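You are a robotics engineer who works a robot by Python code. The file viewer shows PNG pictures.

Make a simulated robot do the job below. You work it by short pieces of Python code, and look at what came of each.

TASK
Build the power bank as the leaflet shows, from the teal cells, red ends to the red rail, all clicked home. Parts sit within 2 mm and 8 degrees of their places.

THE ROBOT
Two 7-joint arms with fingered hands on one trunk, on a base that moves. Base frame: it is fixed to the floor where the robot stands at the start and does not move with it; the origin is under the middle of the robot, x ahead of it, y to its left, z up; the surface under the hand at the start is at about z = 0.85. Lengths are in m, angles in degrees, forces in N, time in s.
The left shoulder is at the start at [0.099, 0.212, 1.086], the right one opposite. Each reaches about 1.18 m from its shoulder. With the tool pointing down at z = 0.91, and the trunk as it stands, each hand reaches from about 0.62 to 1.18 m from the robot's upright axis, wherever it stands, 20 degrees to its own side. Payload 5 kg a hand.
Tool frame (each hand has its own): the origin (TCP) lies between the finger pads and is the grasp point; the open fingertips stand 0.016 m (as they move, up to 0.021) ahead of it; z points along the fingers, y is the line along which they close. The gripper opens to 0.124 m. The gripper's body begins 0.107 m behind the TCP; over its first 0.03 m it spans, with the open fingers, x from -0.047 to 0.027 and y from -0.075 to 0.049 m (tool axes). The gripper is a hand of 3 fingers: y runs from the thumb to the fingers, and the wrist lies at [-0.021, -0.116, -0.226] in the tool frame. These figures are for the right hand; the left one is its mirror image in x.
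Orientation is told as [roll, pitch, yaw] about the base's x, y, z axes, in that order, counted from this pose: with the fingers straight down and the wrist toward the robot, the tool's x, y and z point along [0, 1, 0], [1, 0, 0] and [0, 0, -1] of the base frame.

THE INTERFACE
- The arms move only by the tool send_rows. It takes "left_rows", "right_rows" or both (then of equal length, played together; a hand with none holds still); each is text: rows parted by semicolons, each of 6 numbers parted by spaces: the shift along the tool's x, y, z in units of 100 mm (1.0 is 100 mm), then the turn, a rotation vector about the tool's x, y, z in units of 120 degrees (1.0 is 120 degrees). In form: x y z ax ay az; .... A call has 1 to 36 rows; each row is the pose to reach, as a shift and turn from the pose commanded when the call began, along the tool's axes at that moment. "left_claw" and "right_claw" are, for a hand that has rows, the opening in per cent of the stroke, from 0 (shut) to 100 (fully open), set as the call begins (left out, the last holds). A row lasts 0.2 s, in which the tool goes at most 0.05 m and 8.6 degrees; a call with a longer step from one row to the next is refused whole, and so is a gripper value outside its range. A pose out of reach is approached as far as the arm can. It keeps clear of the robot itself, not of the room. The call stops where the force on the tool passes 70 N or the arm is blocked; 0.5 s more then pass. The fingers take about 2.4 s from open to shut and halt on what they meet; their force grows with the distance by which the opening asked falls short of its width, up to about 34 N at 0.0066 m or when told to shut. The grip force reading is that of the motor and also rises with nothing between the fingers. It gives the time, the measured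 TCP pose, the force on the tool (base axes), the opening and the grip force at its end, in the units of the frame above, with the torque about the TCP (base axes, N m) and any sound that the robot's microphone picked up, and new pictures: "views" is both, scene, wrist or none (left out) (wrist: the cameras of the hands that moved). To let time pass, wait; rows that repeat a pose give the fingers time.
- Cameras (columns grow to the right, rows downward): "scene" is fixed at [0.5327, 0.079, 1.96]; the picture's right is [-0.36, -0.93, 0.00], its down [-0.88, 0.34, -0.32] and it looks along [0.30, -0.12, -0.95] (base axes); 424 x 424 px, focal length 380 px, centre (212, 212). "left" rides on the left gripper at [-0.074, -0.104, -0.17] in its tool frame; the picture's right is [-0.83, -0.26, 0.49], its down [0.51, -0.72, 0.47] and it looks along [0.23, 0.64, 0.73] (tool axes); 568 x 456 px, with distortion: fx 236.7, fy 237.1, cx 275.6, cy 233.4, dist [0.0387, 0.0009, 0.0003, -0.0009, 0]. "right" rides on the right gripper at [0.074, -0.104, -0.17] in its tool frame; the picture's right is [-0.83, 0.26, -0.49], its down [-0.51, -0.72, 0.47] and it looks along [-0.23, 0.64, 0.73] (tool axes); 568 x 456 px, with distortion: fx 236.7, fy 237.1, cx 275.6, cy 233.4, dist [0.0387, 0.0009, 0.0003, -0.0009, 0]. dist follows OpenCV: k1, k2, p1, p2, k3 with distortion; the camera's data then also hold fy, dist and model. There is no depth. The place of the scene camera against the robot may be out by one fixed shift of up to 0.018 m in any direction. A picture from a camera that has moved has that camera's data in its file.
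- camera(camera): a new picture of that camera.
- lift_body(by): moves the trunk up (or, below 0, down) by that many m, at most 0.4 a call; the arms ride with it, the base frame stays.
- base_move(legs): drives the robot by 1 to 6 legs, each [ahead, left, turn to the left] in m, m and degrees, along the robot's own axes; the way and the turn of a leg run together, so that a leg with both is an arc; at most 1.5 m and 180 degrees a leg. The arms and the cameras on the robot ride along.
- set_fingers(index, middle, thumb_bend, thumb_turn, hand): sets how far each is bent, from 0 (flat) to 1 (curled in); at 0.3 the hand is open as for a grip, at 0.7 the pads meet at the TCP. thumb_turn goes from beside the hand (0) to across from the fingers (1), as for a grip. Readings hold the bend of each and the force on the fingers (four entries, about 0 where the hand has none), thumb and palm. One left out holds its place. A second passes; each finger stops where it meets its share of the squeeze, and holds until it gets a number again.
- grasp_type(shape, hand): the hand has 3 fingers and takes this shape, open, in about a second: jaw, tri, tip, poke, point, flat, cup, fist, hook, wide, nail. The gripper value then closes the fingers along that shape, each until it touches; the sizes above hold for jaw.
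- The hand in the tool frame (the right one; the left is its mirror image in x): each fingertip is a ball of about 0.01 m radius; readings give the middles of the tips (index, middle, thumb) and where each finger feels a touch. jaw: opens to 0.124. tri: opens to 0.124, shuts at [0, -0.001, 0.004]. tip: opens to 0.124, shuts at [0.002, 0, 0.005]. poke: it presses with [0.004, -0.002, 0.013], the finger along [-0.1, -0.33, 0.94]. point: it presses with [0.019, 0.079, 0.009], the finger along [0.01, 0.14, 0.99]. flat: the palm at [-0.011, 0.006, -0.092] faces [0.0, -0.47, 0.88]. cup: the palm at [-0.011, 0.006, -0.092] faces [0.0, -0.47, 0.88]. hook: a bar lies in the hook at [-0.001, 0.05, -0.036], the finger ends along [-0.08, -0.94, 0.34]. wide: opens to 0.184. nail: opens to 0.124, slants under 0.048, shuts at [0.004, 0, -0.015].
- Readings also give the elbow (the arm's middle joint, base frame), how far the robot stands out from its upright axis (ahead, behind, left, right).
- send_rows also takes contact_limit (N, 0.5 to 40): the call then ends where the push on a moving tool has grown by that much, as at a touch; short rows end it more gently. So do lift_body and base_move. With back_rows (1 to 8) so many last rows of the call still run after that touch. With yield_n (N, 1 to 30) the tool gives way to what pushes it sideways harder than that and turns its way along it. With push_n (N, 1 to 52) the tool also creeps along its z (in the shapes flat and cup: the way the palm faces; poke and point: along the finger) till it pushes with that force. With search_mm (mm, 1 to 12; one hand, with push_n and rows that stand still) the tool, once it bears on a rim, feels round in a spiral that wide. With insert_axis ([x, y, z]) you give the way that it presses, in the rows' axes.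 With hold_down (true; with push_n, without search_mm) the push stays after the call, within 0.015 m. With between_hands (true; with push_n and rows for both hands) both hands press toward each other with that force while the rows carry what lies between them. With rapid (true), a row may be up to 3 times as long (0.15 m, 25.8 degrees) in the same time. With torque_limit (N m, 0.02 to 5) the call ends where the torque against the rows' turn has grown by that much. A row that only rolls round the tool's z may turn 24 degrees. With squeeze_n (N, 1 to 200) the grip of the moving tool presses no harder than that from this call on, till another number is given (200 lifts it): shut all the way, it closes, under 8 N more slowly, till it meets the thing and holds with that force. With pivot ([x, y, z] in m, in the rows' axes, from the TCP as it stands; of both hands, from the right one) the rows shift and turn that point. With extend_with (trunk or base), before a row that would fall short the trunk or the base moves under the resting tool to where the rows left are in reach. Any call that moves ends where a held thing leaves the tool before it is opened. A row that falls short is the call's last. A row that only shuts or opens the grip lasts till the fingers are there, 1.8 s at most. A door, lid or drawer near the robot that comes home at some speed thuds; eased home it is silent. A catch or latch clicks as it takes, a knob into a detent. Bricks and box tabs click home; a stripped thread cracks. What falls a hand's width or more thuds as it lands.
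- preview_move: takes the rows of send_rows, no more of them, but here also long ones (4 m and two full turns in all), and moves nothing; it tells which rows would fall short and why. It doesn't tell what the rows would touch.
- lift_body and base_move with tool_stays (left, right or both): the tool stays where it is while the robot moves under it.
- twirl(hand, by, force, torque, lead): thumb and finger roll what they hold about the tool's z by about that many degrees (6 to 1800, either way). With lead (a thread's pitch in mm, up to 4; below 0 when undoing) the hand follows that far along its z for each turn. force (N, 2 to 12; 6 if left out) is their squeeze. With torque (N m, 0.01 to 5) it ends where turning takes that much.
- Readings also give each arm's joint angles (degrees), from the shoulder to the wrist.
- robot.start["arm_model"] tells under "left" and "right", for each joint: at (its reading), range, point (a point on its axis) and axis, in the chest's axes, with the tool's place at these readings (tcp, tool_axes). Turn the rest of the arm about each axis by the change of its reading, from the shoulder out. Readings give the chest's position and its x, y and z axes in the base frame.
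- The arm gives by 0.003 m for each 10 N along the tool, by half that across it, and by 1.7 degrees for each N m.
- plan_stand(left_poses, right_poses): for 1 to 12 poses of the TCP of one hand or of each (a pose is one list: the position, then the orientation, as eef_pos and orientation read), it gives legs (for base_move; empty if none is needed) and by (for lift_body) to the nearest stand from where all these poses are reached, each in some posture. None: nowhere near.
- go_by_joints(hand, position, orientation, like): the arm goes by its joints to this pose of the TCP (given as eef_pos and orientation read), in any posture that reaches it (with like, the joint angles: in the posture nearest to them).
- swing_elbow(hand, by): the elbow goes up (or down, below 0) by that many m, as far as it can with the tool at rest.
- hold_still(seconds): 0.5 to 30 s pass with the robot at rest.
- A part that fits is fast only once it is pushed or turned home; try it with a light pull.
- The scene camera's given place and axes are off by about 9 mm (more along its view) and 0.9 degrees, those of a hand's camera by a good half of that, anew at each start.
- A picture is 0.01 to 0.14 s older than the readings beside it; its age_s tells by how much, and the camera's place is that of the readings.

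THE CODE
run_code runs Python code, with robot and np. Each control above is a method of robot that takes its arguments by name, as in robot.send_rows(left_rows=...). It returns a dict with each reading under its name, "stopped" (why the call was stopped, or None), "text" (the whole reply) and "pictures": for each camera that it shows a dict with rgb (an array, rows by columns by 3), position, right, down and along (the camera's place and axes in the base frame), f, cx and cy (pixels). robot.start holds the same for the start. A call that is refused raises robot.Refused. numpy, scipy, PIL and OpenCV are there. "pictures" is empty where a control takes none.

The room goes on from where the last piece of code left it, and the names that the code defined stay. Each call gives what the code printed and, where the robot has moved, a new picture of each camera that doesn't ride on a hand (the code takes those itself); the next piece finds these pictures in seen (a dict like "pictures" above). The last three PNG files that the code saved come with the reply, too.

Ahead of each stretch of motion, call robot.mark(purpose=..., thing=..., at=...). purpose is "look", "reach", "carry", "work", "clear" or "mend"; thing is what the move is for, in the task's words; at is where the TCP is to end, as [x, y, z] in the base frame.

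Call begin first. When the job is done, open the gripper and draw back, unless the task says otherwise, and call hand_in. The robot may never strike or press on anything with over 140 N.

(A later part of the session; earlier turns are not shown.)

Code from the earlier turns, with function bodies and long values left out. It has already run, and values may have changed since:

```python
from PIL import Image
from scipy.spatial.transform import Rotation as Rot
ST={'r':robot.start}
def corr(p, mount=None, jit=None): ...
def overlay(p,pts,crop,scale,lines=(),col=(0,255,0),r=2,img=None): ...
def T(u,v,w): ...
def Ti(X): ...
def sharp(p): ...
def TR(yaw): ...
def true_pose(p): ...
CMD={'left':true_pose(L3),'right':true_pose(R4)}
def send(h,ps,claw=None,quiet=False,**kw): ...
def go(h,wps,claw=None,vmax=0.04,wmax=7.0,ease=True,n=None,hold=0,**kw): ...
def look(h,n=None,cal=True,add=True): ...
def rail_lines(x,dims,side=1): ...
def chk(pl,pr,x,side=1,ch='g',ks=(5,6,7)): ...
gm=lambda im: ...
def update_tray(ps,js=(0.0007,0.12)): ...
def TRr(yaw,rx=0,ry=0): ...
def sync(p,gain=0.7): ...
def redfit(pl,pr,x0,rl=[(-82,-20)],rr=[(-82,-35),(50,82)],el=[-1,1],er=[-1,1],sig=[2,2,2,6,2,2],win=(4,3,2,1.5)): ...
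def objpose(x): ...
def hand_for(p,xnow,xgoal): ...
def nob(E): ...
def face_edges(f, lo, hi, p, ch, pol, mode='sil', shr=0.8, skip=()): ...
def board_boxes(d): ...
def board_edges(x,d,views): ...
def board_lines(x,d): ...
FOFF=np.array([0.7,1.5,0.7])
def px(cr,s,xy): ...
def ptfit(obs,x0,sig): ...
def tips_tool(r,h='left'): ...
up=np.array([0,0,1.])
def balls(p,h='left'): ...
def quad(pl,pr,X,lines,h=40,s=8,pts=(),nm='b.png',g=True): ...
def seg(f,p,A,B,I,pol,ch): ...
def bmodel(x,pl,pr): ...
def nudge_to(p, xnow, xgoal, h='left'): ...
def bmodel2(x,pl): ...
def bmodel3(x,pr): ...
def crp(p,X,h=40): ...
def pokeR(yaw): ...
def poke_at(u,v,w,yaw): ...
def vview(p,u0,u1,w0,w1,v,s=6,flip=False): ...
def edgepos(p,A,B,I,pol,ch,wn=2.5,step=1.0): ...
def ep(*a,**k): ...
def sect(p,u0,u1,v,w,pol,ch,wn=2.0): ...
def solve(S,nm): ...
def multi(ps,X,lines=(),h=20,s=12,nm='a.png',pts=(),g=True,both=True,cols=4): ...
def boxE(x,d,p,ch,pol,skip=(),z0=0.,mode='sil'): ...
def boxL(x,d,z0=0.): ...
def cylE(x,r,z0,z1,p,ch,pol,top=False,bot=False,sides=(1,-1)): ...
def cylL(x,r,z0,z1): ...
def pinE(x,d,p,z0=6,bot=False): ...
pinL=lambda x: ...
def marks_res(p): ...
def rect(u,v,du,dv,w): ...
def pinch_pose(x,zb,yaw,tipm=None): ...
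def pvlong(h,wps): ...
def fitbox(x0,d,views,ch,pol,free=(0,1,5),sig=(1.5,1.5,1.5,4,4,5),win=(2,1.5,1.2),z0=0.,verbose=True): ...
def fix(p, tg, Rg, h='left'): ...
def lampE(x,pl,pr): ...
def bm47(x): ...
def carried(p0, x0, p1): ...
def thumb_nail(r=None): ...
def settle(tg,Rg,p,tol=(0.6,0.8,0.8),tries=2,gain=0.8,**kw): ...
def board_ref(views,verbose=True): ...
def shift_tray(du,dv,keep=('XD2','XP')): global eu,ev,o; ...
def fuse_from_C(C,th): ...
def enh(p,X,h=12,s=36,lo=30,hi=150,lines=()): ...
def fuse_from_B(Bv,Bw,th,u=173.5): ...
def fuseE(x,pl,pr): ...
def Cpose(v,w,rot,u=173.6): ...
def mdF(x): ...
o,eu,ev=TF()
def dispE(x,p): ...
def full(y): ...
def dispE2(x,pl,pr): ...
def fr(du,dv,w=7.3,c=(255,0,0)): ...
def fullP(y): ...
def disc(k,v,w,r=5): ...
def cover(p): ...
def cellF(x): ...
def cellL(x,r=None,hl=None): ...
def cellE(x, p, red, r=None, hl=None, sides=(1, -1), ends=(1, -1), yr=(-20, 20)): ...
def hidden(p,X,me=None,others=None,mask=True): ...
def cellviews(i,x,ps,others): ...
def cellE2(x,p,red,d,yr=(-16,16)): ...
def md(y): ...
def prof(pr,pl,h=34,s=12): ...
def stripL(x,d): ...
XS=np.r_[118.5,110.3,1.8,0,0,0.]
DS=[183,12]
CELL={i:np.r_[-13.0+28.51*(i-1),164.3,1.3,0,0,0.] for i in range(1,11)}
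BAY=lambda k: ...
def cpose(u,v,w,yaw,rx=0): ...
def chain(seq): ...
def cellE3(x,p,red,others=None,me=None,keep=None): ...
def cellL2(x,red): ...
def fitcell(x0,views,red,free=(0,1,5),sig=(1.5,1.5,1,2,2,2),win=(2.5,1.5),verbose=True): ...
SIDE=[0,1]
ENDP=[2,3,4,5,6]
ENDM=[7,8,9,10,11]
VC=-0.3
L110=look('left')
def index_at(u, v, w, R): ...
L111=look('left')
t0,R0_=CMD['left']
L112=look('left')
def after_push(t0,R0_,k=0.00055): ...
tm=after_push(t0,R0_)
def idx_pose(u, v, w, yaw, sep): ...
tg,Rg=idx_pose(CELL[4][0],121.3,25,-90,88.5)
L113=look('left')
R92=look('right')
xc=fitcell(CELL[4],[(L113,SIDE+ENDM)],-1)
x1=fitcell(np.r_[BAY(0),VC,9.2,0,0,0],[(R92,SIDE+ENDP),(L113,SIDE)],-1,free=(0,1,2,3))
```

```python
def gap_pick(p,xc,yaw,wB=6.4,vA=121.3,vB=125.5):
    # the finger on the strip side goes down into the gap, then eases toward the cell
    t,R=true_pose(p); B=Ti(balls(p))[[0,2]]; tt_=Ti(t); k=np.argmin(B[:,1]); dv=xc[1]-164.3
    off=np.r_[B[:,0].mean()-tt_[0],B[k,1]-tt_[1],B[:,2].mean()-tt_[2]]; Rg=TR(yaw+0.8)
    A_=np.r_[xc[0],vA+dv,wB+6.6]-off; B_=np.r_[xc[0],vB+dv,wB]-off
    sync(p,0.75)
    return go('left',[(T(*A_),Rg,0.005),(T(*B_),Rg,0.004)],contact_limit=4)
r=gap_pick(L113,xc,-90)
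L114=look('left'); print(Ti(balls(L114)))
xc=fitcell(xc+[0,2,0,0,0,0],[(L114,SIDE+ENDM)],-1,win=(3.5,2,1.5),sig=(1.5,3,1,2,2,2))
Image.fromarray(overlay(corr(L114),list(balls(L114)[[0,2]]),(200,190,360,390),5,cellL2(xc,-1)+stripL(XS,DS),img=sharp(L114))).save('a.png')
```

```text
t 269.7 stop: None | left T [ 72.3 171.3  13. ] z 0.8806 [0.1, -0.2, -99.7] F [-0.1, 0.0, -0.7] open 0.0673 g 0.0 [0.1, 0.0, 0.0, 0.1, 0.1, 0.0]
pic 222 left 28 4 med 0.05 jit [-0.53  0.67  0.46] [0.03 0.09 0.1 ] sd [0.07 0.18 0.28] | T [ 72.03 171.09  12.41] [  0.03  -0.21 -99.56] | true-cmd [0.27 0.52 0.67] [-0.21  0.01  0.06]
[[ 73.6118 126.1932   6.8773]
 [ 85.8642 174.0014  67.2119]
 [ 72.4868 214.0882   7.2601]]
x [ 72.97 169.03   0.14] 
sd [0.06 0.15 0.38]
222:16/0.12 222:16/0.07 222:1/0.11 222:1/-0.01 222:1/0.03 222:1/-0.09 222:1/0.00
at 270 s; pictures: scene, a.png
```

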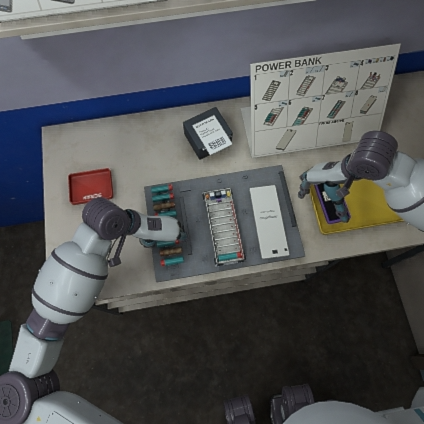

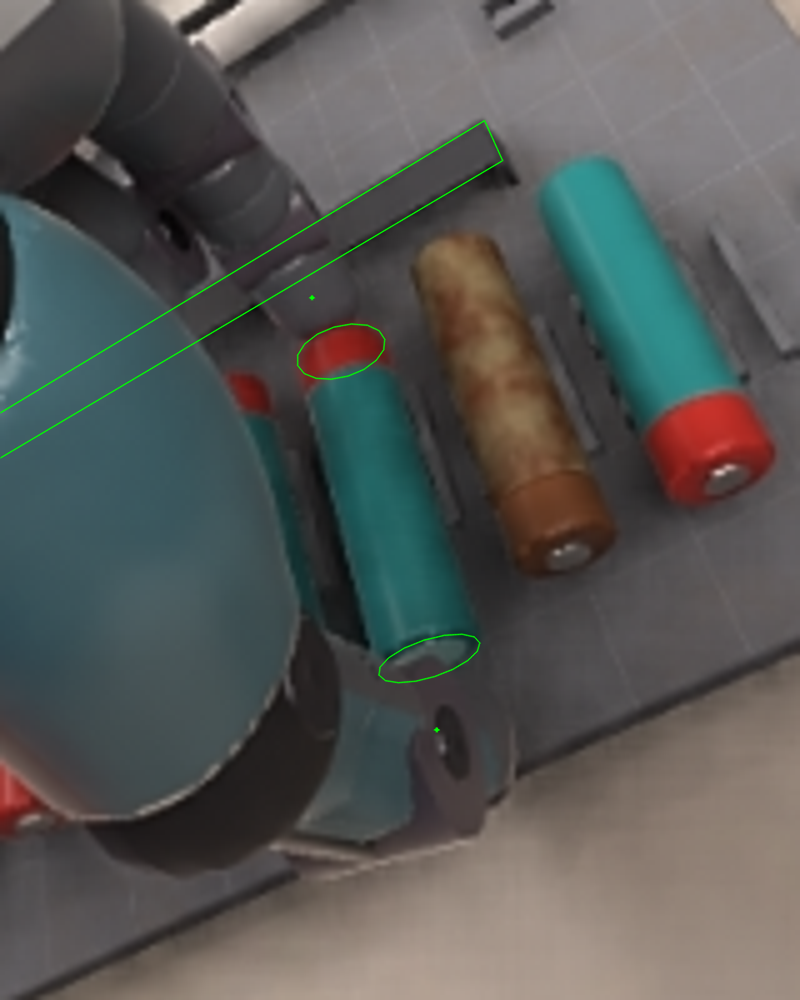

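```python
def grip_cell(x0,red,keep):
    t0,R0_=CMD['left']
    r=go('left',[(t0,R0_)],claw=0,squeeze_n=9,n=1,hold=2)
    p=look('left'); tc=np.array([r['left_touch'][0],r['left_touch'][2]],float); t,R=true_pose(p); C=Ti(t+tc@R.T); print('touch',np.round(C,1))
    x0=x0.copy(); x0[1]=C[:,1].mean()
    x=fitcell(x0,[(p,keep)],red); ok=0.058<r['left_opening']<0.063
    return p,x,ok
def carry_cell(p,x,k,flip=0,via=None,hov=27.5):
    goal=np.r_[BAY(k),VC,hov,0,0,0]; xx=x.copy()
    tg,Rg=hand_for(p,xx,goal+[0,0,0,0,0,180*abs(flip)])
    sync(p,0.6); t0,R0_=CMD['left']
    robot.mark(purpose='carry',thing='teal cell',at=list(np.round(tg-up*0.008,4)))
    d=tg-t0; d[2]=0; d/=np.linalg.norm(d)
    W=[(t0+up*0.012,R0_,0.008),(t0+up*0.034+d*0.008,R0_,0.02)]
    if flip: W+=[((t0+tg)/2*[1,1,0]+up*(tg[2]+0.016),Rot.from_rotvec(up*np.radians(90*flip)).as_matrix()@R0_,0.035)]
    W+=[(tg+up*0.012-d*(0.0 if flip else 0.012),Rg,0.035),(tg,Rg,0.008)]
    go('left',W,wmax=8.4)
    q=look('left'); x0=carried(p,xx,q)
    if flip: x0[5]=(x0[5]+360)%360-180; x0[3:5]*=-1
    return q,x0
def lower_cell(q,x,k,keep,wb=25.0):
    x=fitcell(x,[(q,keep)],-1); B=Ti(balls(q))[[0,2]]; dz=wb-B[:,2].mean()
    t1,R1=nudge_to(q,x,np.r_[BAY(k),VC,x[2]+dz,x[3],x[4],0])
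    r=go('left',[(t1+up*0.004,R1,0.004),(t1,R1,0.003)],contact_limit=2.5)
    p=look('left'); x1=fitcell(carried(q,x,p),[(p,keep)],-1); print('cell',np.round(x1,2),'want',BAY(k),'balls',np.round(Ti(balls(p))[[0,2]],1))
    return p,x1
KM=SIDE+ENDM
L115,xc115,ok=grip_cell(xc,-1,KM)
assert ok
L116,x0=carry_cell(L115,xc115,1); print(x0)
assert abs(x0[0]-BAY(1))<3.5 and abs(x0[1]-VC)<3.5 and ST['r']['left_opening']>0.058
L117,xc117=lower_cell(L116,x0,1,KM)
multi([L116,L117],T(BAY(1),0,16),cellL2(xc117,-1),h=60,s=6,nm='b.png',both=False)
```

```text
t 271.3 stop: None | left T [ 72.5 171.3  13.2] z 0.8808 [0.1, -0.2, -99.6] F [1.1, -0.3, -0.1] open 0.0592 g 9.1 [8.8, 0.0, 0.0, 0.0, 8.6, 0.2]
   > left_mean force: [-0.17, -0.11, -0.15]
   > left_touch: [[-0.0002, 0.0319, 0.0048], -, [-0.0004, -0.0331, 0.0037]]
   > right_mean force: [0.01, 0.07, 0.1]
pic 223 left 28 4 med 0.05 jit [-0.59  0.65  0.44] [0.04 0.11 0.06] sd [0.07 0.18 0.28] | T [ 72.15 171.1   12.59] [  0.02  -0.22 -99.55] | true-cmd [0.39 0.52 0.84] [-0.22  0.02  0.08]
touch [[ 72.4 139.2   7.9]
 [ 71.2 204.2   8.8]]
x [ 73.05 171.71  -0.34] 
sd [0.06 0.15 0.36]
223:16/0.05 223:16/0.04 223:1/-0.00 223:1/0.08 223:1/0.02 223:1/-0.10 223:1/0.01
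t 274.0 stop: None | left T [20.7 -1.2 38.7] z 0.9063 [0.1, -0.3, -99.1] F [0.7, 0.1, 0.2] open 0.0592 g 9.0 [8.7, 0.0, 0.0, 0.0, 8.7, 0.1]
   > left_touch: [[0.0005, 0.0323, 0.0052], -, [0.0001, -0.0328, 0.0044]]
pic 224 left 57 0 med 0.10 jit [ 0.63 -0.   -0.11] [0.07 0.02 0.1 ] sd [0.07 0.05 0.16] | T [20.28 -1.45 38.72] [  0.02  -0.22 -98.96] | true-cmd [-0.33 -0.54 -0.06] [-0.    0.    0.25]
[21.1698 -0.8322 27.4353 -0.0032  0.0032  0.2467]
x [20.78 -0.62  0.44] 
sd [0.07 0.15 0.37]
224:16/0.13 224:16/0.16 224:1/0.11 224:1/-0.01 224:1/-0.05 224:1/-0.09 224:1/0.07
t 275.1 stop: None | left T [21.  -0.2 30.4] z 0.898 [0.0, -0.3, -99.6] F [0.5, 0.0, 0.5] open 0.0592 g 9.4 [8.8, 0.1, 0.0, 0.0, 8.6, 0.0]
   > left_touch: [[0.0003, 0.0315, 0.006], -, [-0.0007, -0.0326, 0.0042]]
pic 225 left 54 0 med 0.09 jit [ 0.42 -0.38  0.5 ] [-0.02  0.    0.07] sd [0.07 0.05 0.16] | T [21.56 -0.5  30.64] [ -0.01  -0.23 -99.47] | true-cmd [0.23 0.09 0.38] [-0.01  0.04  0.18]
x [22.09  0.24 -0.1 ] 
sd [0.07 0.16 0.39]
225:16/0.13 225:16/0.17 225:1/0.22 225:1/0.06 225:1/0.02 225:1/-0.08 225:1/-0.99
cell [22.09  0.24 19.35 -0.02  0.03 -0.1 ] want 21.5 balls [[ 22.8 -41.1  24.6]
 [ 21.7  38.3  26.3]]
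at 275 s; pictures: scene, b.png
```

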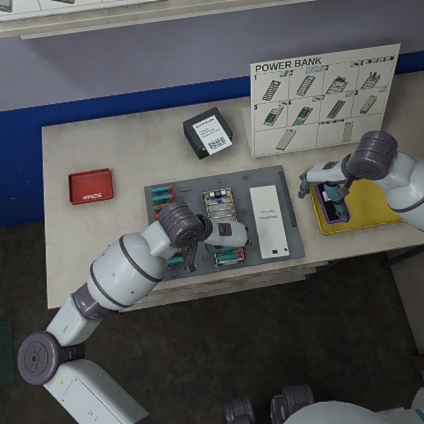

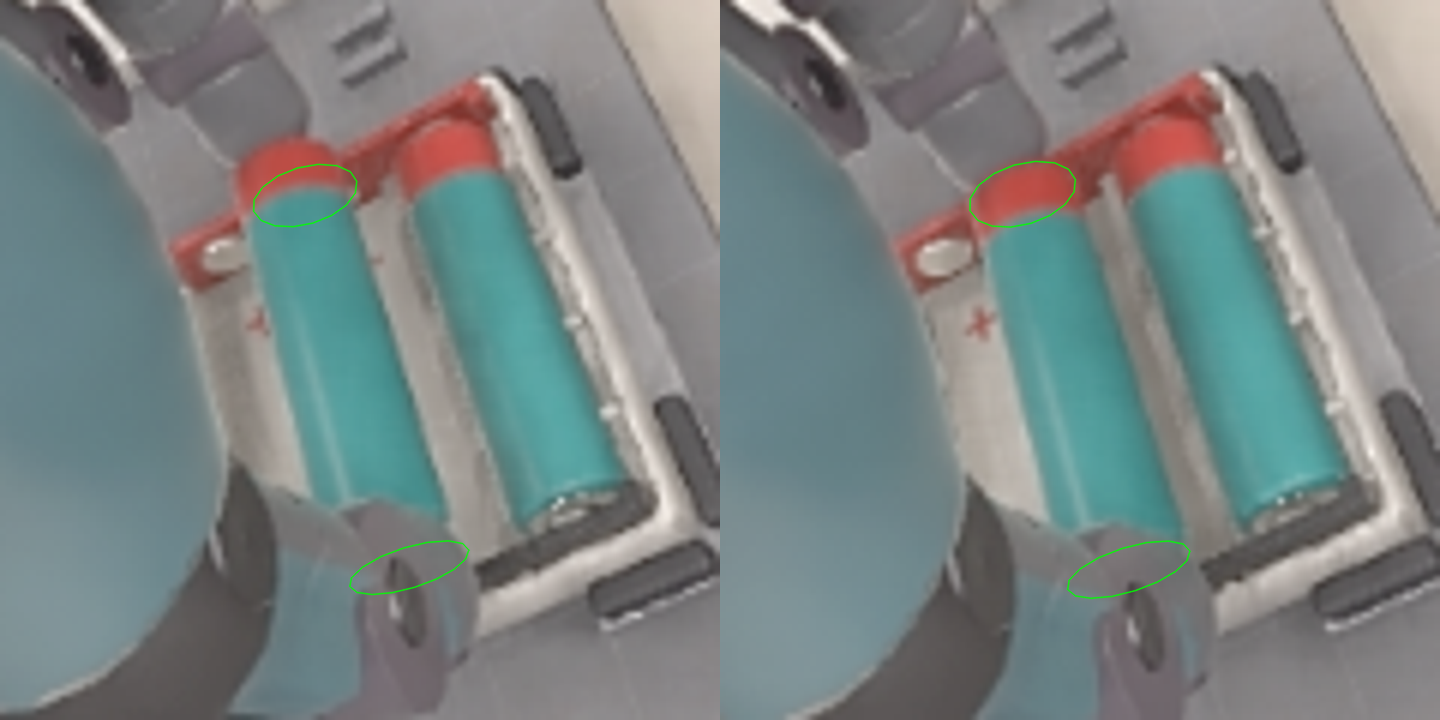

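```python
def release_cell(k,keep,claw=55):
    t0,R0_=CMD['left']
    r=go('left',[(t0,R0_)],claw=claw,n=1,hold=1)
    p=look('left')
    x=fitcell(np.r_[BAY(k),VC,17.1,0,0,0],[(p,keep)],-1,free=(0,1,5)); return p,x
def finger_over(p,x,yaw,fi=0):
    # rise, and bring the index (0) or thumb (2) over the middle of the cell
    sync(p,0.8); t0,R0_=CMD['left']; Rg=TR(yaw+0.8)
    tp=np.array(ST['r']['left_fingertips'][fi])+FOFF/1000; tp[0]=0.0003 if fi==0 else 0.0; tp[1]+=0.0017 if fi==0 else -0.0043; tp[2]=0.005
    tg=T(x[0],VC,41)-Rg@tp
    robot.mark(purpose='work',thing='teal cell',at=list(np.round(tg-up*0.012,4)))
    go('left',[(t0+up*0.018,Rg,0.012),(tg+up*0.002,Rg,0.025),(tg,Rg,0.005)])
    q=look('left'); b=Ti(balls(q))[fi]; print('finger',np.round(b,1)); return q,b
def press(F=14,n=7):
    t0,R0_=CMD['left']
    r=send('left',[(t0,R0_)]*n,push_n=F); tm=after_push(t0,R0_); return r,tm
L118,xc118=release_cell(1,KM)
multi([L118],T(BAY(1),0,16),cellL2(xc118,-1),h=60,s=6,nm='b.png',both=False)
assert abs(xc118[0]-BAY(1))<1.5 and abs(xc118[5])<2
L119,b=finger_over(L118,xc118,-90)
assert abs(b[0]-xc118[0])<2
r,tm=press()
```

```text
t 276.6 stop: None | left T [20.9 -0.2 30.7] z 0.8983 [0.0, -0.3, -99.6] F [0.4, -0.3, -0.4] open 0.0697 g 0.0 [0.0, 0.0, 0.0, 0.1, 0.0, 0.0]
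   > left_mean force: [-0.23, -0.1, -0.04]
   > right_mean force: [-0.03, 0.07, -0.29]
pic 226 left 55 1 med 0.11 jit [ 0.47 -0.38  0.33] [-0.05 -0.03  0.06] sd [0.07 0.05 0.15] | T [21.52 -0.46 30.78] [  0.04  -0.26 -99.48] | true-cmd [0.19 0.13 0.52] [-0.05 -0.01  0.17]
x [21.64  0.2   0.23] 
sd [0.07 0.17 0.39]
226:16/0.16 226:16/0.20 226:1/-0.00 226:1/0.10 226:1/-0.08 226:1/-0.86 226:1/0.42
t 278.1 stop: None | left T [20.8 46.5 46. ] z 0.9136 [0.1, 0.2, -99.6] F [-0.1, 0.0, -0.4] open 0.0697 g 0.1 [0.0, 0.1, 0.1, 0.0, 0.0, 0.1]
pic 227 left 50 1 med 0.12 jit [0.56 0.16 0.58] [-0.05  0.    0.04] sd [0.08 0.06 0.19] | T [21.15 47.07 46.29] [  0.07   0.16 -99.53] | true-cmd [ 0.48 -0.32  0.29] [ 0.15 -0.1   0.1 ]
finger [22.4  1.1 40. ]
t 279.7 stop: None | left T [21.1 47.6 34.7] z 0.9023 [0.2, -0.7, -99.6] F [-1.5, 0.0, 11.7] open 0.0686 g 0.1 [12.4, 0.0, 0.0, 0.0, 0.0, 0.0]
   > left_mean force: [-0.68, 0.2, 5.4]
   > left_touch: [[-0.0009, 0.0479, 0.0158], -, -]
   > right_mean force: [-0.03, 0.08, 0.01]
   > heard: snap
at 280 s; pictures: scene, b.png
```

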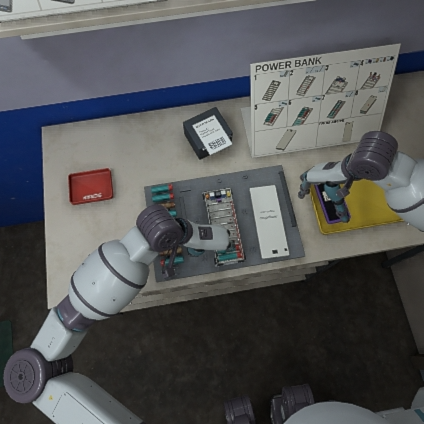

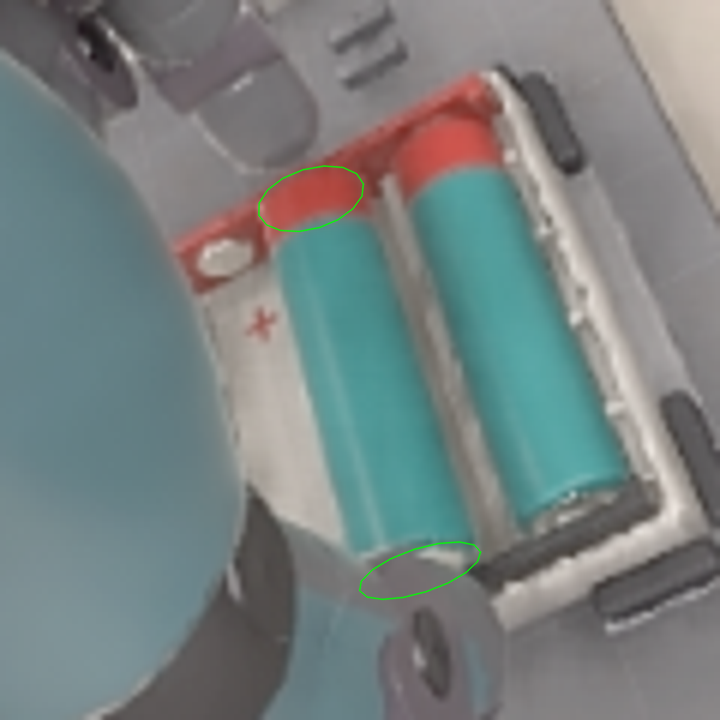

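```python
def hover_cell(i,tm,yaw=-90,v=121.3,claw=55):
    R0_=CMD['left'][1]
    tg,Rg=idx_pose(CELL[i][0],v,25,yaw,88.5)
    robot.mark(purpose='reach',thing='teal cell %d'%i,at=list(np.round(tg-up*0.018+ev*0.004,4)))
    d=tg-tm; d[2]=0; d/=np.linalg.norm(d)
    go('left',[(tm+up*0.010,R0_,0.015),(tg+up*0.016-d*0.022,Rg,0.035),(tg,Rg,0.012)],claw=claw)
    p=look('left'); print(np.round(Ti(balls(p)),1)); return p
L120=hover_cell(6,tm)
xc=fitcell(CELL[6],[(L120,KM)],1)
assert np.all(np.abs(xc[:2]-CELL[6][:2])<1.5)
r=gap_pick(L120,xc,-90)
L121=look('left'); print(Ti(balls(L121)))
xc=fitcell(xc+[0,3.5,0,0,0,0],[(L121,KM)],1,win=(3.5,2,1.5),sig=(1.5,3,1,2,2,2))
R93=look('right')
Image.fromarray(np.hstack([overlay(corr(L121),list(balls(L121)[[0,2]]),(200,190,360,390),5,cellL2(xc,1)+stripL(XS,DS),img=sharp(L121)),overlay(corr(R93),[],(10,0,170,200),5,sum([cellL2(np.r_[BAY(k),VC,9.2,0,0,0],-1) for k in (0,1)],[])+stripL(XS,DS),img=sharp(R93))])).save('a.png')
```

```text
t 282.0 stop: None | left T [129.7 165.   29.4] z 0.897 [0.0, 0.2, -99.5] F [-0.5, -0.1, -0.7] open 0.0683 g 0.0 [0.0, 0.0, 0.0, 0.0, 0.0, 0.0]
pic 228 left 43 3 med 0.05 jit [-0.42  0.99 -0.11] [ 0.07  0.06 -0.08] sd [0.07 0.11 0.2 ] | T [128.23 166.47  28.93] [ -0.04   0.23 -99.56] | true-cmd [-0.38 -0.17 -1.07] [0.23 0.   0.06]
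[[130.3 122.2  23.7]
 [142.1 168.6  84.7]
 [129.  210.   23.7]]
x [129.67 164.37   0.36] 
sd [0.07 0.15 0.38]
228:15/-0.07 228:15/-0.01 228:1/0.07 228:1/-0.05 228:1/-0.02 228:1/-0.02 228:1/0.03
t 283.6 stop: None | left T [128.5 170.3  10.5] z 0.8781 [0.0, 0.2, -99.5] F [-0.3, 0.1, 0.1] open 0.0686 g 0.1 [0.1, 0.0, 0.0, 0.0, 0.1, 0.1]
pic 229 left 38 6 med 0.08 jit [0.28 0.78 0.3 ] [ 0.03  0.06 -0.01] sd [0.07 0.12 0.2 ] | T [128.74 170.14  11.28] [ -0.01   0.16 -99.51] | true-cmd [ 0.47  0.31 -0.37] [ 0.16 -0.02  0.11]
[[130.8413 125.8786   6.0576]
 [142.6151 172.3002  67.0858]
 [129.4424 213.668    6.0052]]
x [129.67 168.75   0.29] 
sd [0.06 0.15 0.36]
229:16/-0.06 229:16/-0.04 229:1/0.13 229:1/0.08 229:1/-0.05 229:1/-0.10 229:1/-0.03
pic 230 right 109 0 med 0.11 jit [-0.49 -0.06 -0.04] [ 0.05 -0.05  0.08] sd [0.13 0.09 0.22] | T [  80.8  -277.12   89.19] [ 6.67 24.72 22.31] | true-cmd [ 0.08 -0.45 -0.18] [ 0.06 -0.    0.04]
at 284 s; pictures: scene, a.png
```

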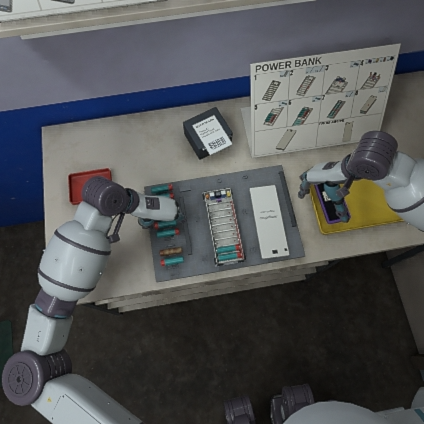

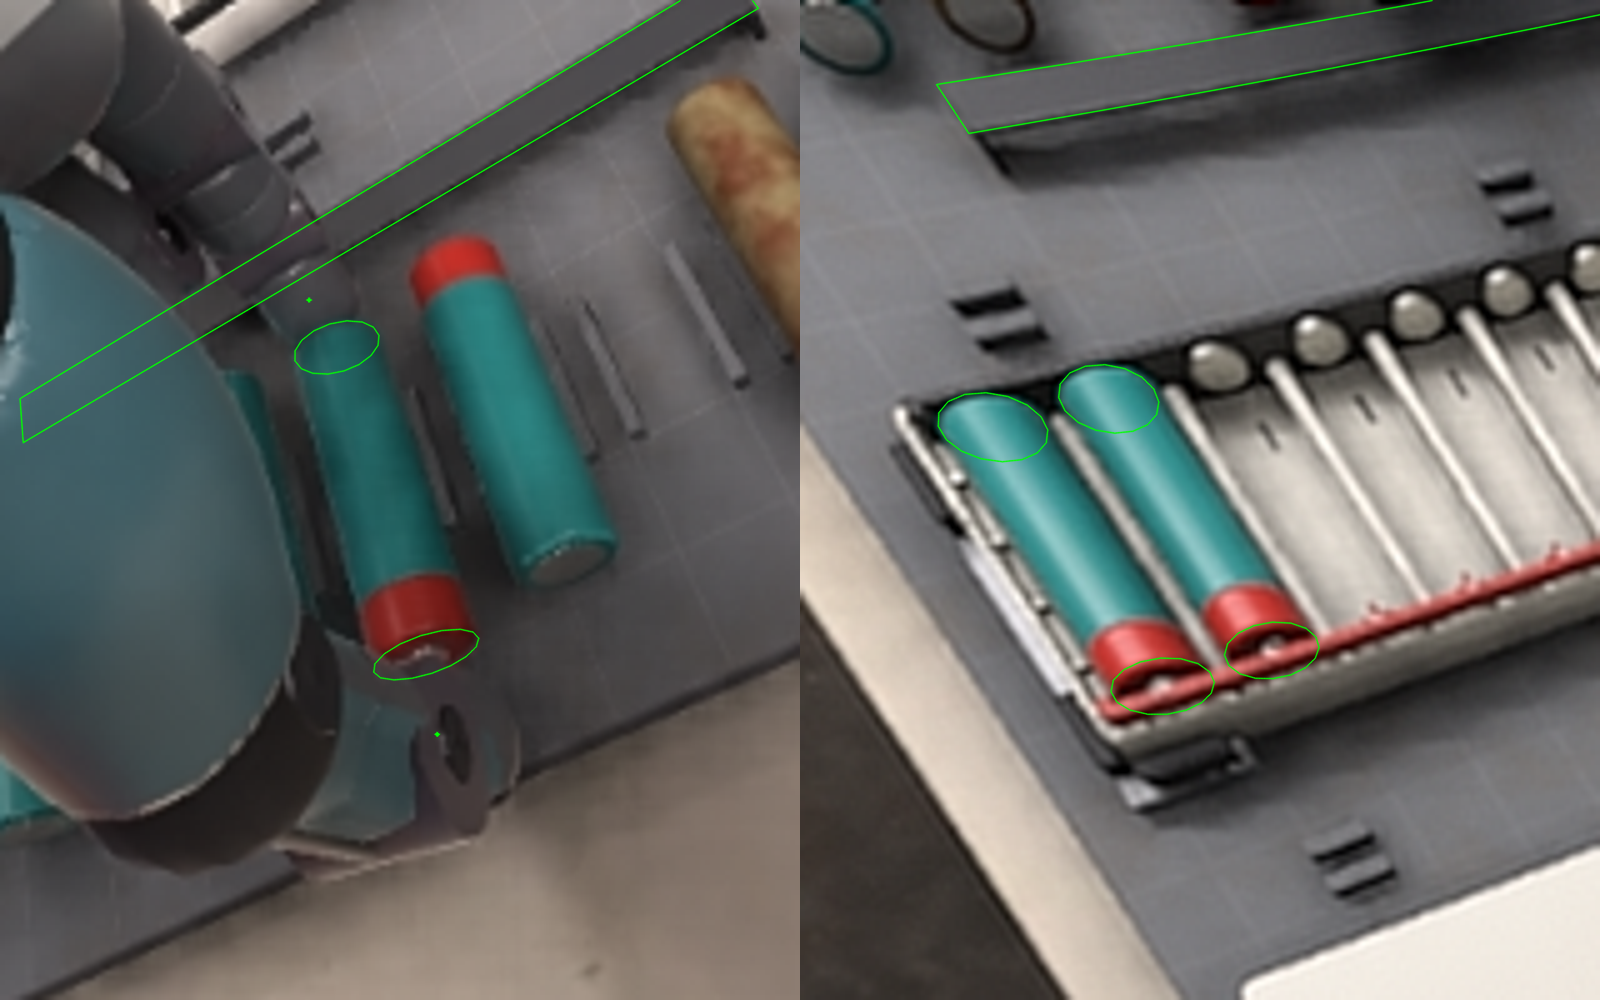

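```python
KP=SIDE+ENDP
L122,xc122,ok=grip_cell(xc,1,KM)
assert ok
L123,x0=carry_cell(L122,xc122,2,flip=1); print(x0,ST['r']['left_joint angles'])
R94=look('right')
Image.fromarray(np.hstack([overlay(corr(L123),list(balls(L123)[[0,2]]),(0,0,568,456),1.7,cellL2(x0,-1),img=sharp(L123)),overlay(corr(R94),[],(0,0,568,456),1.7,cellL2(x0,-1),img=sharp(R94))])).save('a.png')
```

```text
t 284.9 stop: None | left T [128.4 170.4  10.9] z 0.8785 [0.1, 0.2, -99.5] F [0.4, 0.0, 0.5] open 0.0598 g 9.0 [8.1, 0.1, 0.0, 0.0, 8.0, 0.1]
   > left_mean force: [0.16, 0.1, -0.16]
   > left_touch: [[-0.0005, 0.0315, 0.0052], -, [-0.0001, -0.0333, 0.0042]]
   > right_mean force: [-0.03, 0.04, 0.19]
pic 231 left 39 6 med 0.10 jit [0.22 0.9  0.46] [ 0.03  0.1  -0.01] sd [0.07 0.12 0.2 ] | T [128.52 170.38  11.8 ] [  0.     0.16 -99.51] | true-cmd [0.25 0.55 0.14] [ 0.16 -0.03  0.12]
touch [[128.5 138.9   6.5]
 [127.9 203.7   7.7]]
x [129.94 171.26  -0.37] 
sd [0.07 0.16 0.38]
231:16/-0.14 231:16/-0.12 231:1/-0.01 231:1/0.30 231:1/0.08 231:1/-0.24 231:1/-0.12
t 290.8 stop: None | left T [45.7  1.  39.2] z 0.9068 [0.2, 0.1, 80.6] F [-0.2, -0.4, 0.2] open 0.0597 g 9.1 [8.0, 0.0, 0.0, 0.0, 8.0, 0.1]
   > left_touch: [[-0.0003, 0.0323, 0.0051], -, [-0.0005, -0.033, 0.004]]
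pic 232 left 74 4 med 0.13 jit [ 0.4  -0.62  0.69] [0.   0.01 0.02] sd [0.06 0.06 0.12] | T [46.26  0.64 38.87] [ 0.18  0.13 80.64] | true-cmd [1.14 0.05 0.88] [ 0.06  0.17 -0.23]
[44.8006 -0.2436 28.3817  0.024   0.1806 -0.2283] [152.3, 21.6, -114.3, 107.8, 102.7, -106.5, 168.5]
pic 233 right 91 0 med 0.12 jit [-0.41 -0.01 -0.14] [ 0.02 -0.07  0.08] sd [0.14 0.1  0.23] | T [  80.87 -276.96   89.2 ] [ 6.62 24.71 22.3 ] | true-cmd [ 0.16 -0.29 -0.18] [ 0.03 -0.03  0.05]
at 291 s; pictures: scene, a.png
```

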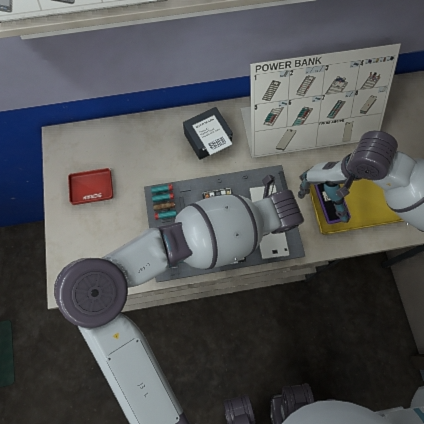

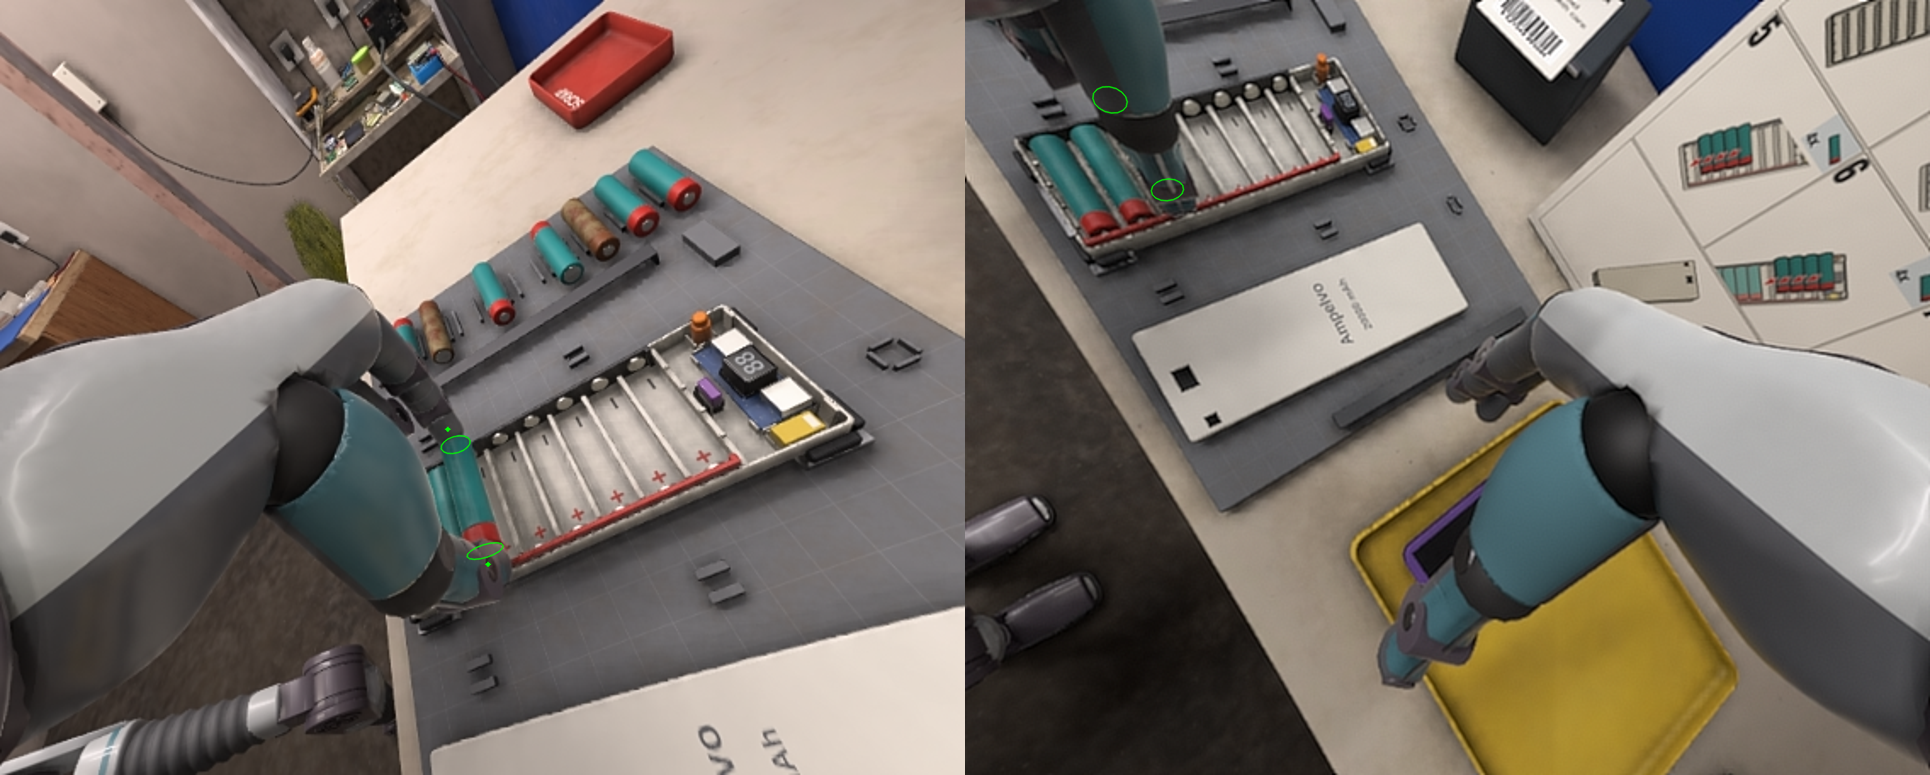

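```python
KP1=[1]+ENDP
L124,xc124=lower_cell(L123,x0,2,KP1)
assert abs(xc124[0]-BAY(2))<1.5 and abs(xc124[1]-VC)<1.2
L125,xc125=release_cell(2,KP1,claw=58)
multi([L124,L125],T(BAY(2),0,16),cellL2(xc125,-1),h=60,s=6,nm='b.png',both=False)
assert abs(xc125[0]-BAY(2))<1.5 and abs(xc125[5])<2
L126,b=finger_over(L125,xc125,90,fi=2)
assert abs(b[0]-xc125[0])<2
r,tm=press()
```

```text
x [44.65 -0.48 -0.54] 
sd [0.09 0.16 0.46]
232:16/0.03 232:1/-0.19 232:1/-0.20 232:1/0.02 232:1/0.38 232:1/0.07
t 292.0 stop: stopped in row 4 (left hand): the force on the tool changed by as much as was asked; the commanded pose now lies on the row's line, as far along as the tool got | left T [44.3  0.8 35.4] z 0.903 [0.1, 0.1, 81.1] F [-0.2, -0.2, -0.7] open 0.0593 g 9.3 [8.4, 0.1, 0.0, 0.1, 8.4, 0.0]
   > left_touch: [[-0.0005, 0.0322, 0.0048], -, [0.0006, -0.0331, 0.0034]]
   > stopped in row 4 (left hand): the force on the tool changed by as much as was asked; the commanded pose now lies on the row's line, as far along as the tool got
pic 234 left 74 4 med 0.13 jit [ 1.17 -0.56 -0.31] [-0.03  0.01 -0.04] sd [0.06 0.05 0.12] | T [45.35  0.45 35.16] [ 0.16  0.11 81.09] | true-cmd [ 1.04 -0.36 -0.23] [-0.    0.06 -0.01]
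x [43.65 -0.65  0.06] 
sd [0.09 0.17 0.47]
234:16/0.02 234:1/-0.25 234:1/-0.29 234:1/0.09 234:1/0.38 234:1/0.07
cell [43.65 -0.65 24.67  0.05  0.16  0.06] want 43.699999999999996 balls [[ 43.7  41.   29.8]
 [ 46.1 -39.8  30.3]]
t 293.4 stop: None | left T [44.1  0.7 35.9] z 0.9035 [0.1, 0.1, 81.1] F [-0.3, -0.8, 0.1] open 0.0725 g 0.1 [0.0, 0.0, 0.0, 0.0, 0.1, 0.1]
   > left_mean force: [0.15, 0.02, -0.22]
   > right_mean force: [0.07, 0.0, -0.21]
pic 235 left 73 5 med 0.13 jit [ 1.21 -0.57 -0.28] [-0.05  0.03 -0.05] sd [0.06 0.05 0.12] | T [45.18  0.25 35.66] [ 0.17  0.15 81.08] | true-cmd [ 0.87 -0.56  0.26] [-0.04  0.08 -0.02]
x [43.91 -0.7  -0.03] 
sd [0.09 0.15 0.47]
235:16/0.01 235:1/-0.16 235:1/-0.00 235:1/0.08 235:1/-0.08 235:1/0.18
t 294.9 stop: None | left T [43.4 50.1 45.6] z 0.9132 [-0.2, 0.3, 80.5] F [-0.3, 0.8, -0.1] open 0.0726 g 0.1 [0.0, 0.0, 0.0, 0.0, 0.0, 0.2]
pic 236 left 62 4 med 0.13 jit [ 0.84 -0.48  0.34] [-0.2  -0.07 -0.  ] sd [0.07 0.08 0.13] | T [43.75 48.84 45.57] [-0.35  0.48 80.5 ] | true-cmd [ 0.53 -0.16 -0.43] [-0.54 -0.26  0.12]
finger [43.4  3.8 41. ]
t 296.6 stop: None | left T [43.8 48.  32.7] z 0.9003 [-0.5, 1.1, 80.5] F [0.7, 0.9, 9.9] open 0.0715 g 0.1 [0.1, 0.1, 0.0, 0.0, 11.1, 0.0]
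   > left_mean force: [0.07, 0.01, 6.16]
   > left_touch: [-, -, [-0.0002, -0.0523, 0.0146]]
   > right_mean force: [-0.12, 0.2, 0.01]
   > heard: snap
at 297 s; pictures: scene, b.png
```

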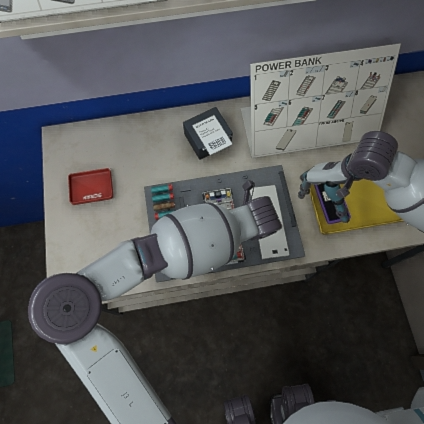

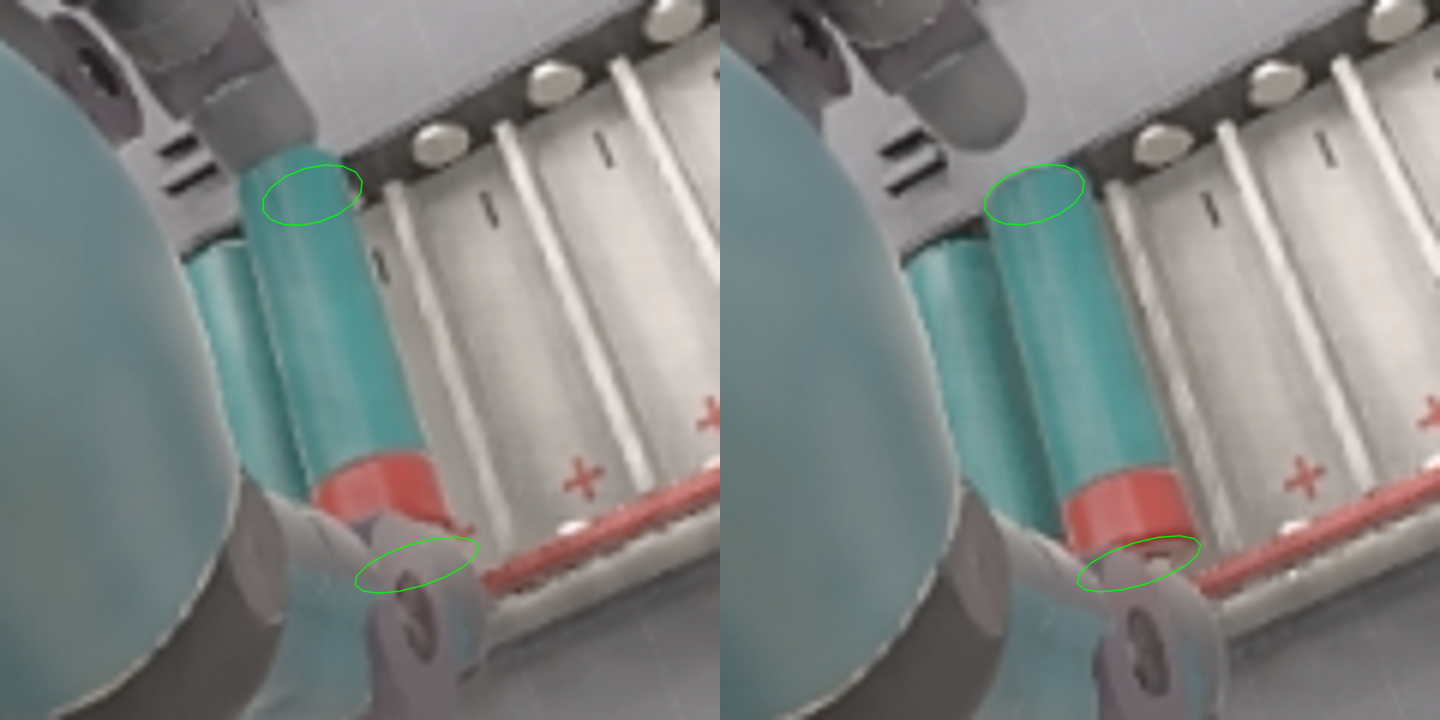

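```python
def hover_cell90(i,tm,v=165.3,du=0,claw=55):
    R0_=CMD['left'][1]
    tg,Rg=cpose(CELL[i][0]+du,v,25,90)
    robot.mark(purpose='reach',thing='teal cell %d'%i,at=list(np.round(tg-up*0.018+ev*0.004,4)))
    d=tg-tm; d[2]=0; d/=np.linalg.norm(d)
    go('left',[(tm+up*0.010,R0_,0.015),(tg+up*0.016-d*0.022,Rg,0.035),(tg,Rg,0.012)],claw=claw)
    p=look('left'); print(np.round(Ti(balls(p)),1)); return p
L127=hover_cell90(2,tm,du=-0.8)
xc=fitcell(CELL[2],[(L127,KP)],1)
Image.fromarray(overlay(corr(L127),list(balls(L127)[[0,2]]),(200,190,400,390),5,cellL2(xc,1)+stripL(XS,DS),img=sharp(L127))).save('a.png')
```

```text
t 298.7 stop: None | left T [ 13.8 166.2  30.6] z 0.8982 [-0.3, 0.3, 80.6] F [-0.1, -0.1, 0.1] open 0.0669 g 0.1 [0.0, 0.0, 0.0, 0.0, 0.1, 0.0]
pic 237 left 34 0 med 0.09 jit [ 0.83 -0.74  0.26] [-0.09 -0.02 -0.01] sd [0.09 0.07 0.16] | T [ 14.9  165.79  30.4 ] [-0.36  0.36 80.58] | true-cmd [-0.42  1.18  0.4 ] [-0.42 -0.29  0.21]
[[ 13.2 210.6  24.4]
 [  0.4 163.6  85.6]
 [ 14.5 122.6  25.9]]
x [ 15.49 163.75  -0.04] 
sd [0.08 0.15 0.42]
237:16/0.26 237:16/0.26 237:1/-0.03 237:1/-0.01 237:1/0.03 237:1/-0.05 237:1/0.08
at 299 s; pictures: scene, a.png
```

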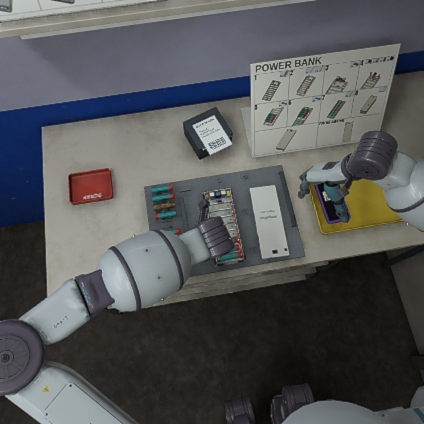

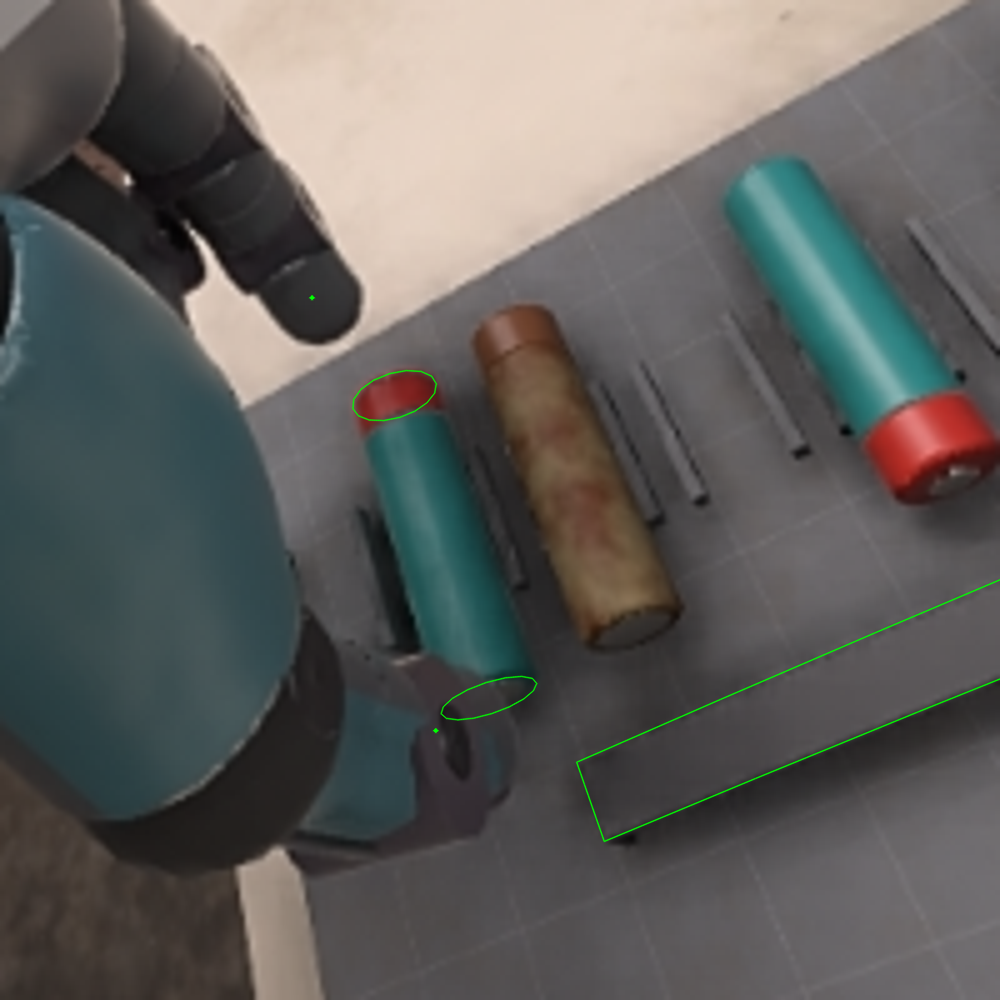

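```python
r=gap_pick(L127,xc+[-0.6,0.4,0,0,0,0],90,vA=120.8,vB=124.0)
L128=look('left'); print(Ti(balls(L128)))
xc=fitcell(xc+[0,2,0,0,0,0],[(L128,KP)],1,win=(3.5,2,1.5),sig=(1.5,3,1,2,2,2))
B=Ti(balls(L128))[[0,2]]
assert not r['stopped'] and abs(B[:,0].mean()-xc[0])<2 and 4<B[:,2].mean()<8
L129,xc129,ok=grip_cell(xc,1,KP)
Image.fromarray(overlay(corr(L129),list(balls(L129)[[0,2]]),(200,190,400,390),4,cellL2(xc129,1)+stripL(XS,DS),img=sharp(L129))).save('a.png')
assert ok
L130,x0=carry_cell(L129,xc129,3,flip=-1); print(x0,ST['r']['left_joint angles'])
multi([L130],T(BAY(3),0,16),cellL2(x0,-1),h=70,s=6,nm='b.png',both=False)
```

```text
t 300.4 stop: None | left T [ 16.4 167.5  11.9] z 0.8795 [0.1, 0.1, 80.7] F [-0.1, 0.7, 0.1] open 0.067 g 0.2 [0.0, 0.0, 0.1, 0.0, 0.3, 0.1]
pic 238 left 32 0 med 0.08 jit [-0.43 -1.19  0.49] [-0.08  0.   -0.04] sd [0.06 0.05 0.16] | T [ 15.73 166.38  12.29] [ 0.14  0.2  80.59] | true-cmd [-0.2  -0.61  0.63] [-0.17  0.17  0.21]
[[ 14.021  211.2382   6.4412]
 [  1.7053 164.0242  67.6367]
 [ 15.2791 123.2503   7.6459]]
x [ 15.57 164.43   0.01] 
sd [0.07 0.15 0.39]
238:16/0.18 238:16/0.26 238:1/-0.07 238:1/-0.13 238:1/-0.05 238:1/0.08 238:1/0.23
t 301.9 stop: None | left T [ 16.4 165.8  12.1] z 0.8797 [0.1, 0.1, 80.7] F [0.2, -0.8, 0.8] open 0.0599 g 9.0 [8.0, 0.0, 0.0, 0.0, 8.1, 0.0]
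   > left_mean force: [0.15, -0.18, -0.15]
   > left_touch: [[-0.0005, 0.0327, 0.0045], -, [-0.0001, -0.0316, 0.004]]
   > right_mean force: [-0.09, 0.45, -0.28]
pic 239 left 30 0 med 0.10 jit [ 0.02 -0.61  0.5 ] [-0.07 -0.   -0.03] sd [0.07 0.05 0.16] | T [ 15.99 166.01  12.21] [ 0.14  0.18 80.6 ] | true-cmd [ 0.06 -0.98  0.55] [-0.16  0.17  0.23]
touch [[ 15.9 198.7   7.6]
 [ 16.6 134.4   8.3]]
x [ 15.46 166.27   0.46] 
sd [0.07 0.15 0.39]
239:16/0.20 239:16/0.24 239:1/-0.09 239:1/-0.11 239:1/0.04 239:1/0.05 239:1/0.11
t 307.8 stop: None | left T [66.8  0.6 38.1] z 0.9057 [0.1, 0.2, -100.4] F [0.1, -0.1, -1.0] open 0.0596 g 9.7 [8.1, 0.0, 0.0, 0.1, 8.2, 0.0]
   > left_touch: [[0.0, 0.0329, 0.0049], -, [0.0001, -0.0321, 0.0036]]
pic 240 left 67 0 med 0.09 jit [-0.58  0.41  0.69] [0.   0.02 0.09] sd [0.05 0.05 0.1 ] | T [65.52  0.79 37.83] [   0.05    0.22 -100.19] | true-cmd [ 0.15  0.82 -0.58] [ 0.06  0.09 -0.33]
[66.03    0.5281 26.9186  0.0397  0.0944 -0.3337] [134.8, 48.2, -95.6, 107.3, 117.0, -58.3, -37.4]
at 308 s; pictures: scene, a.png, b.png
```

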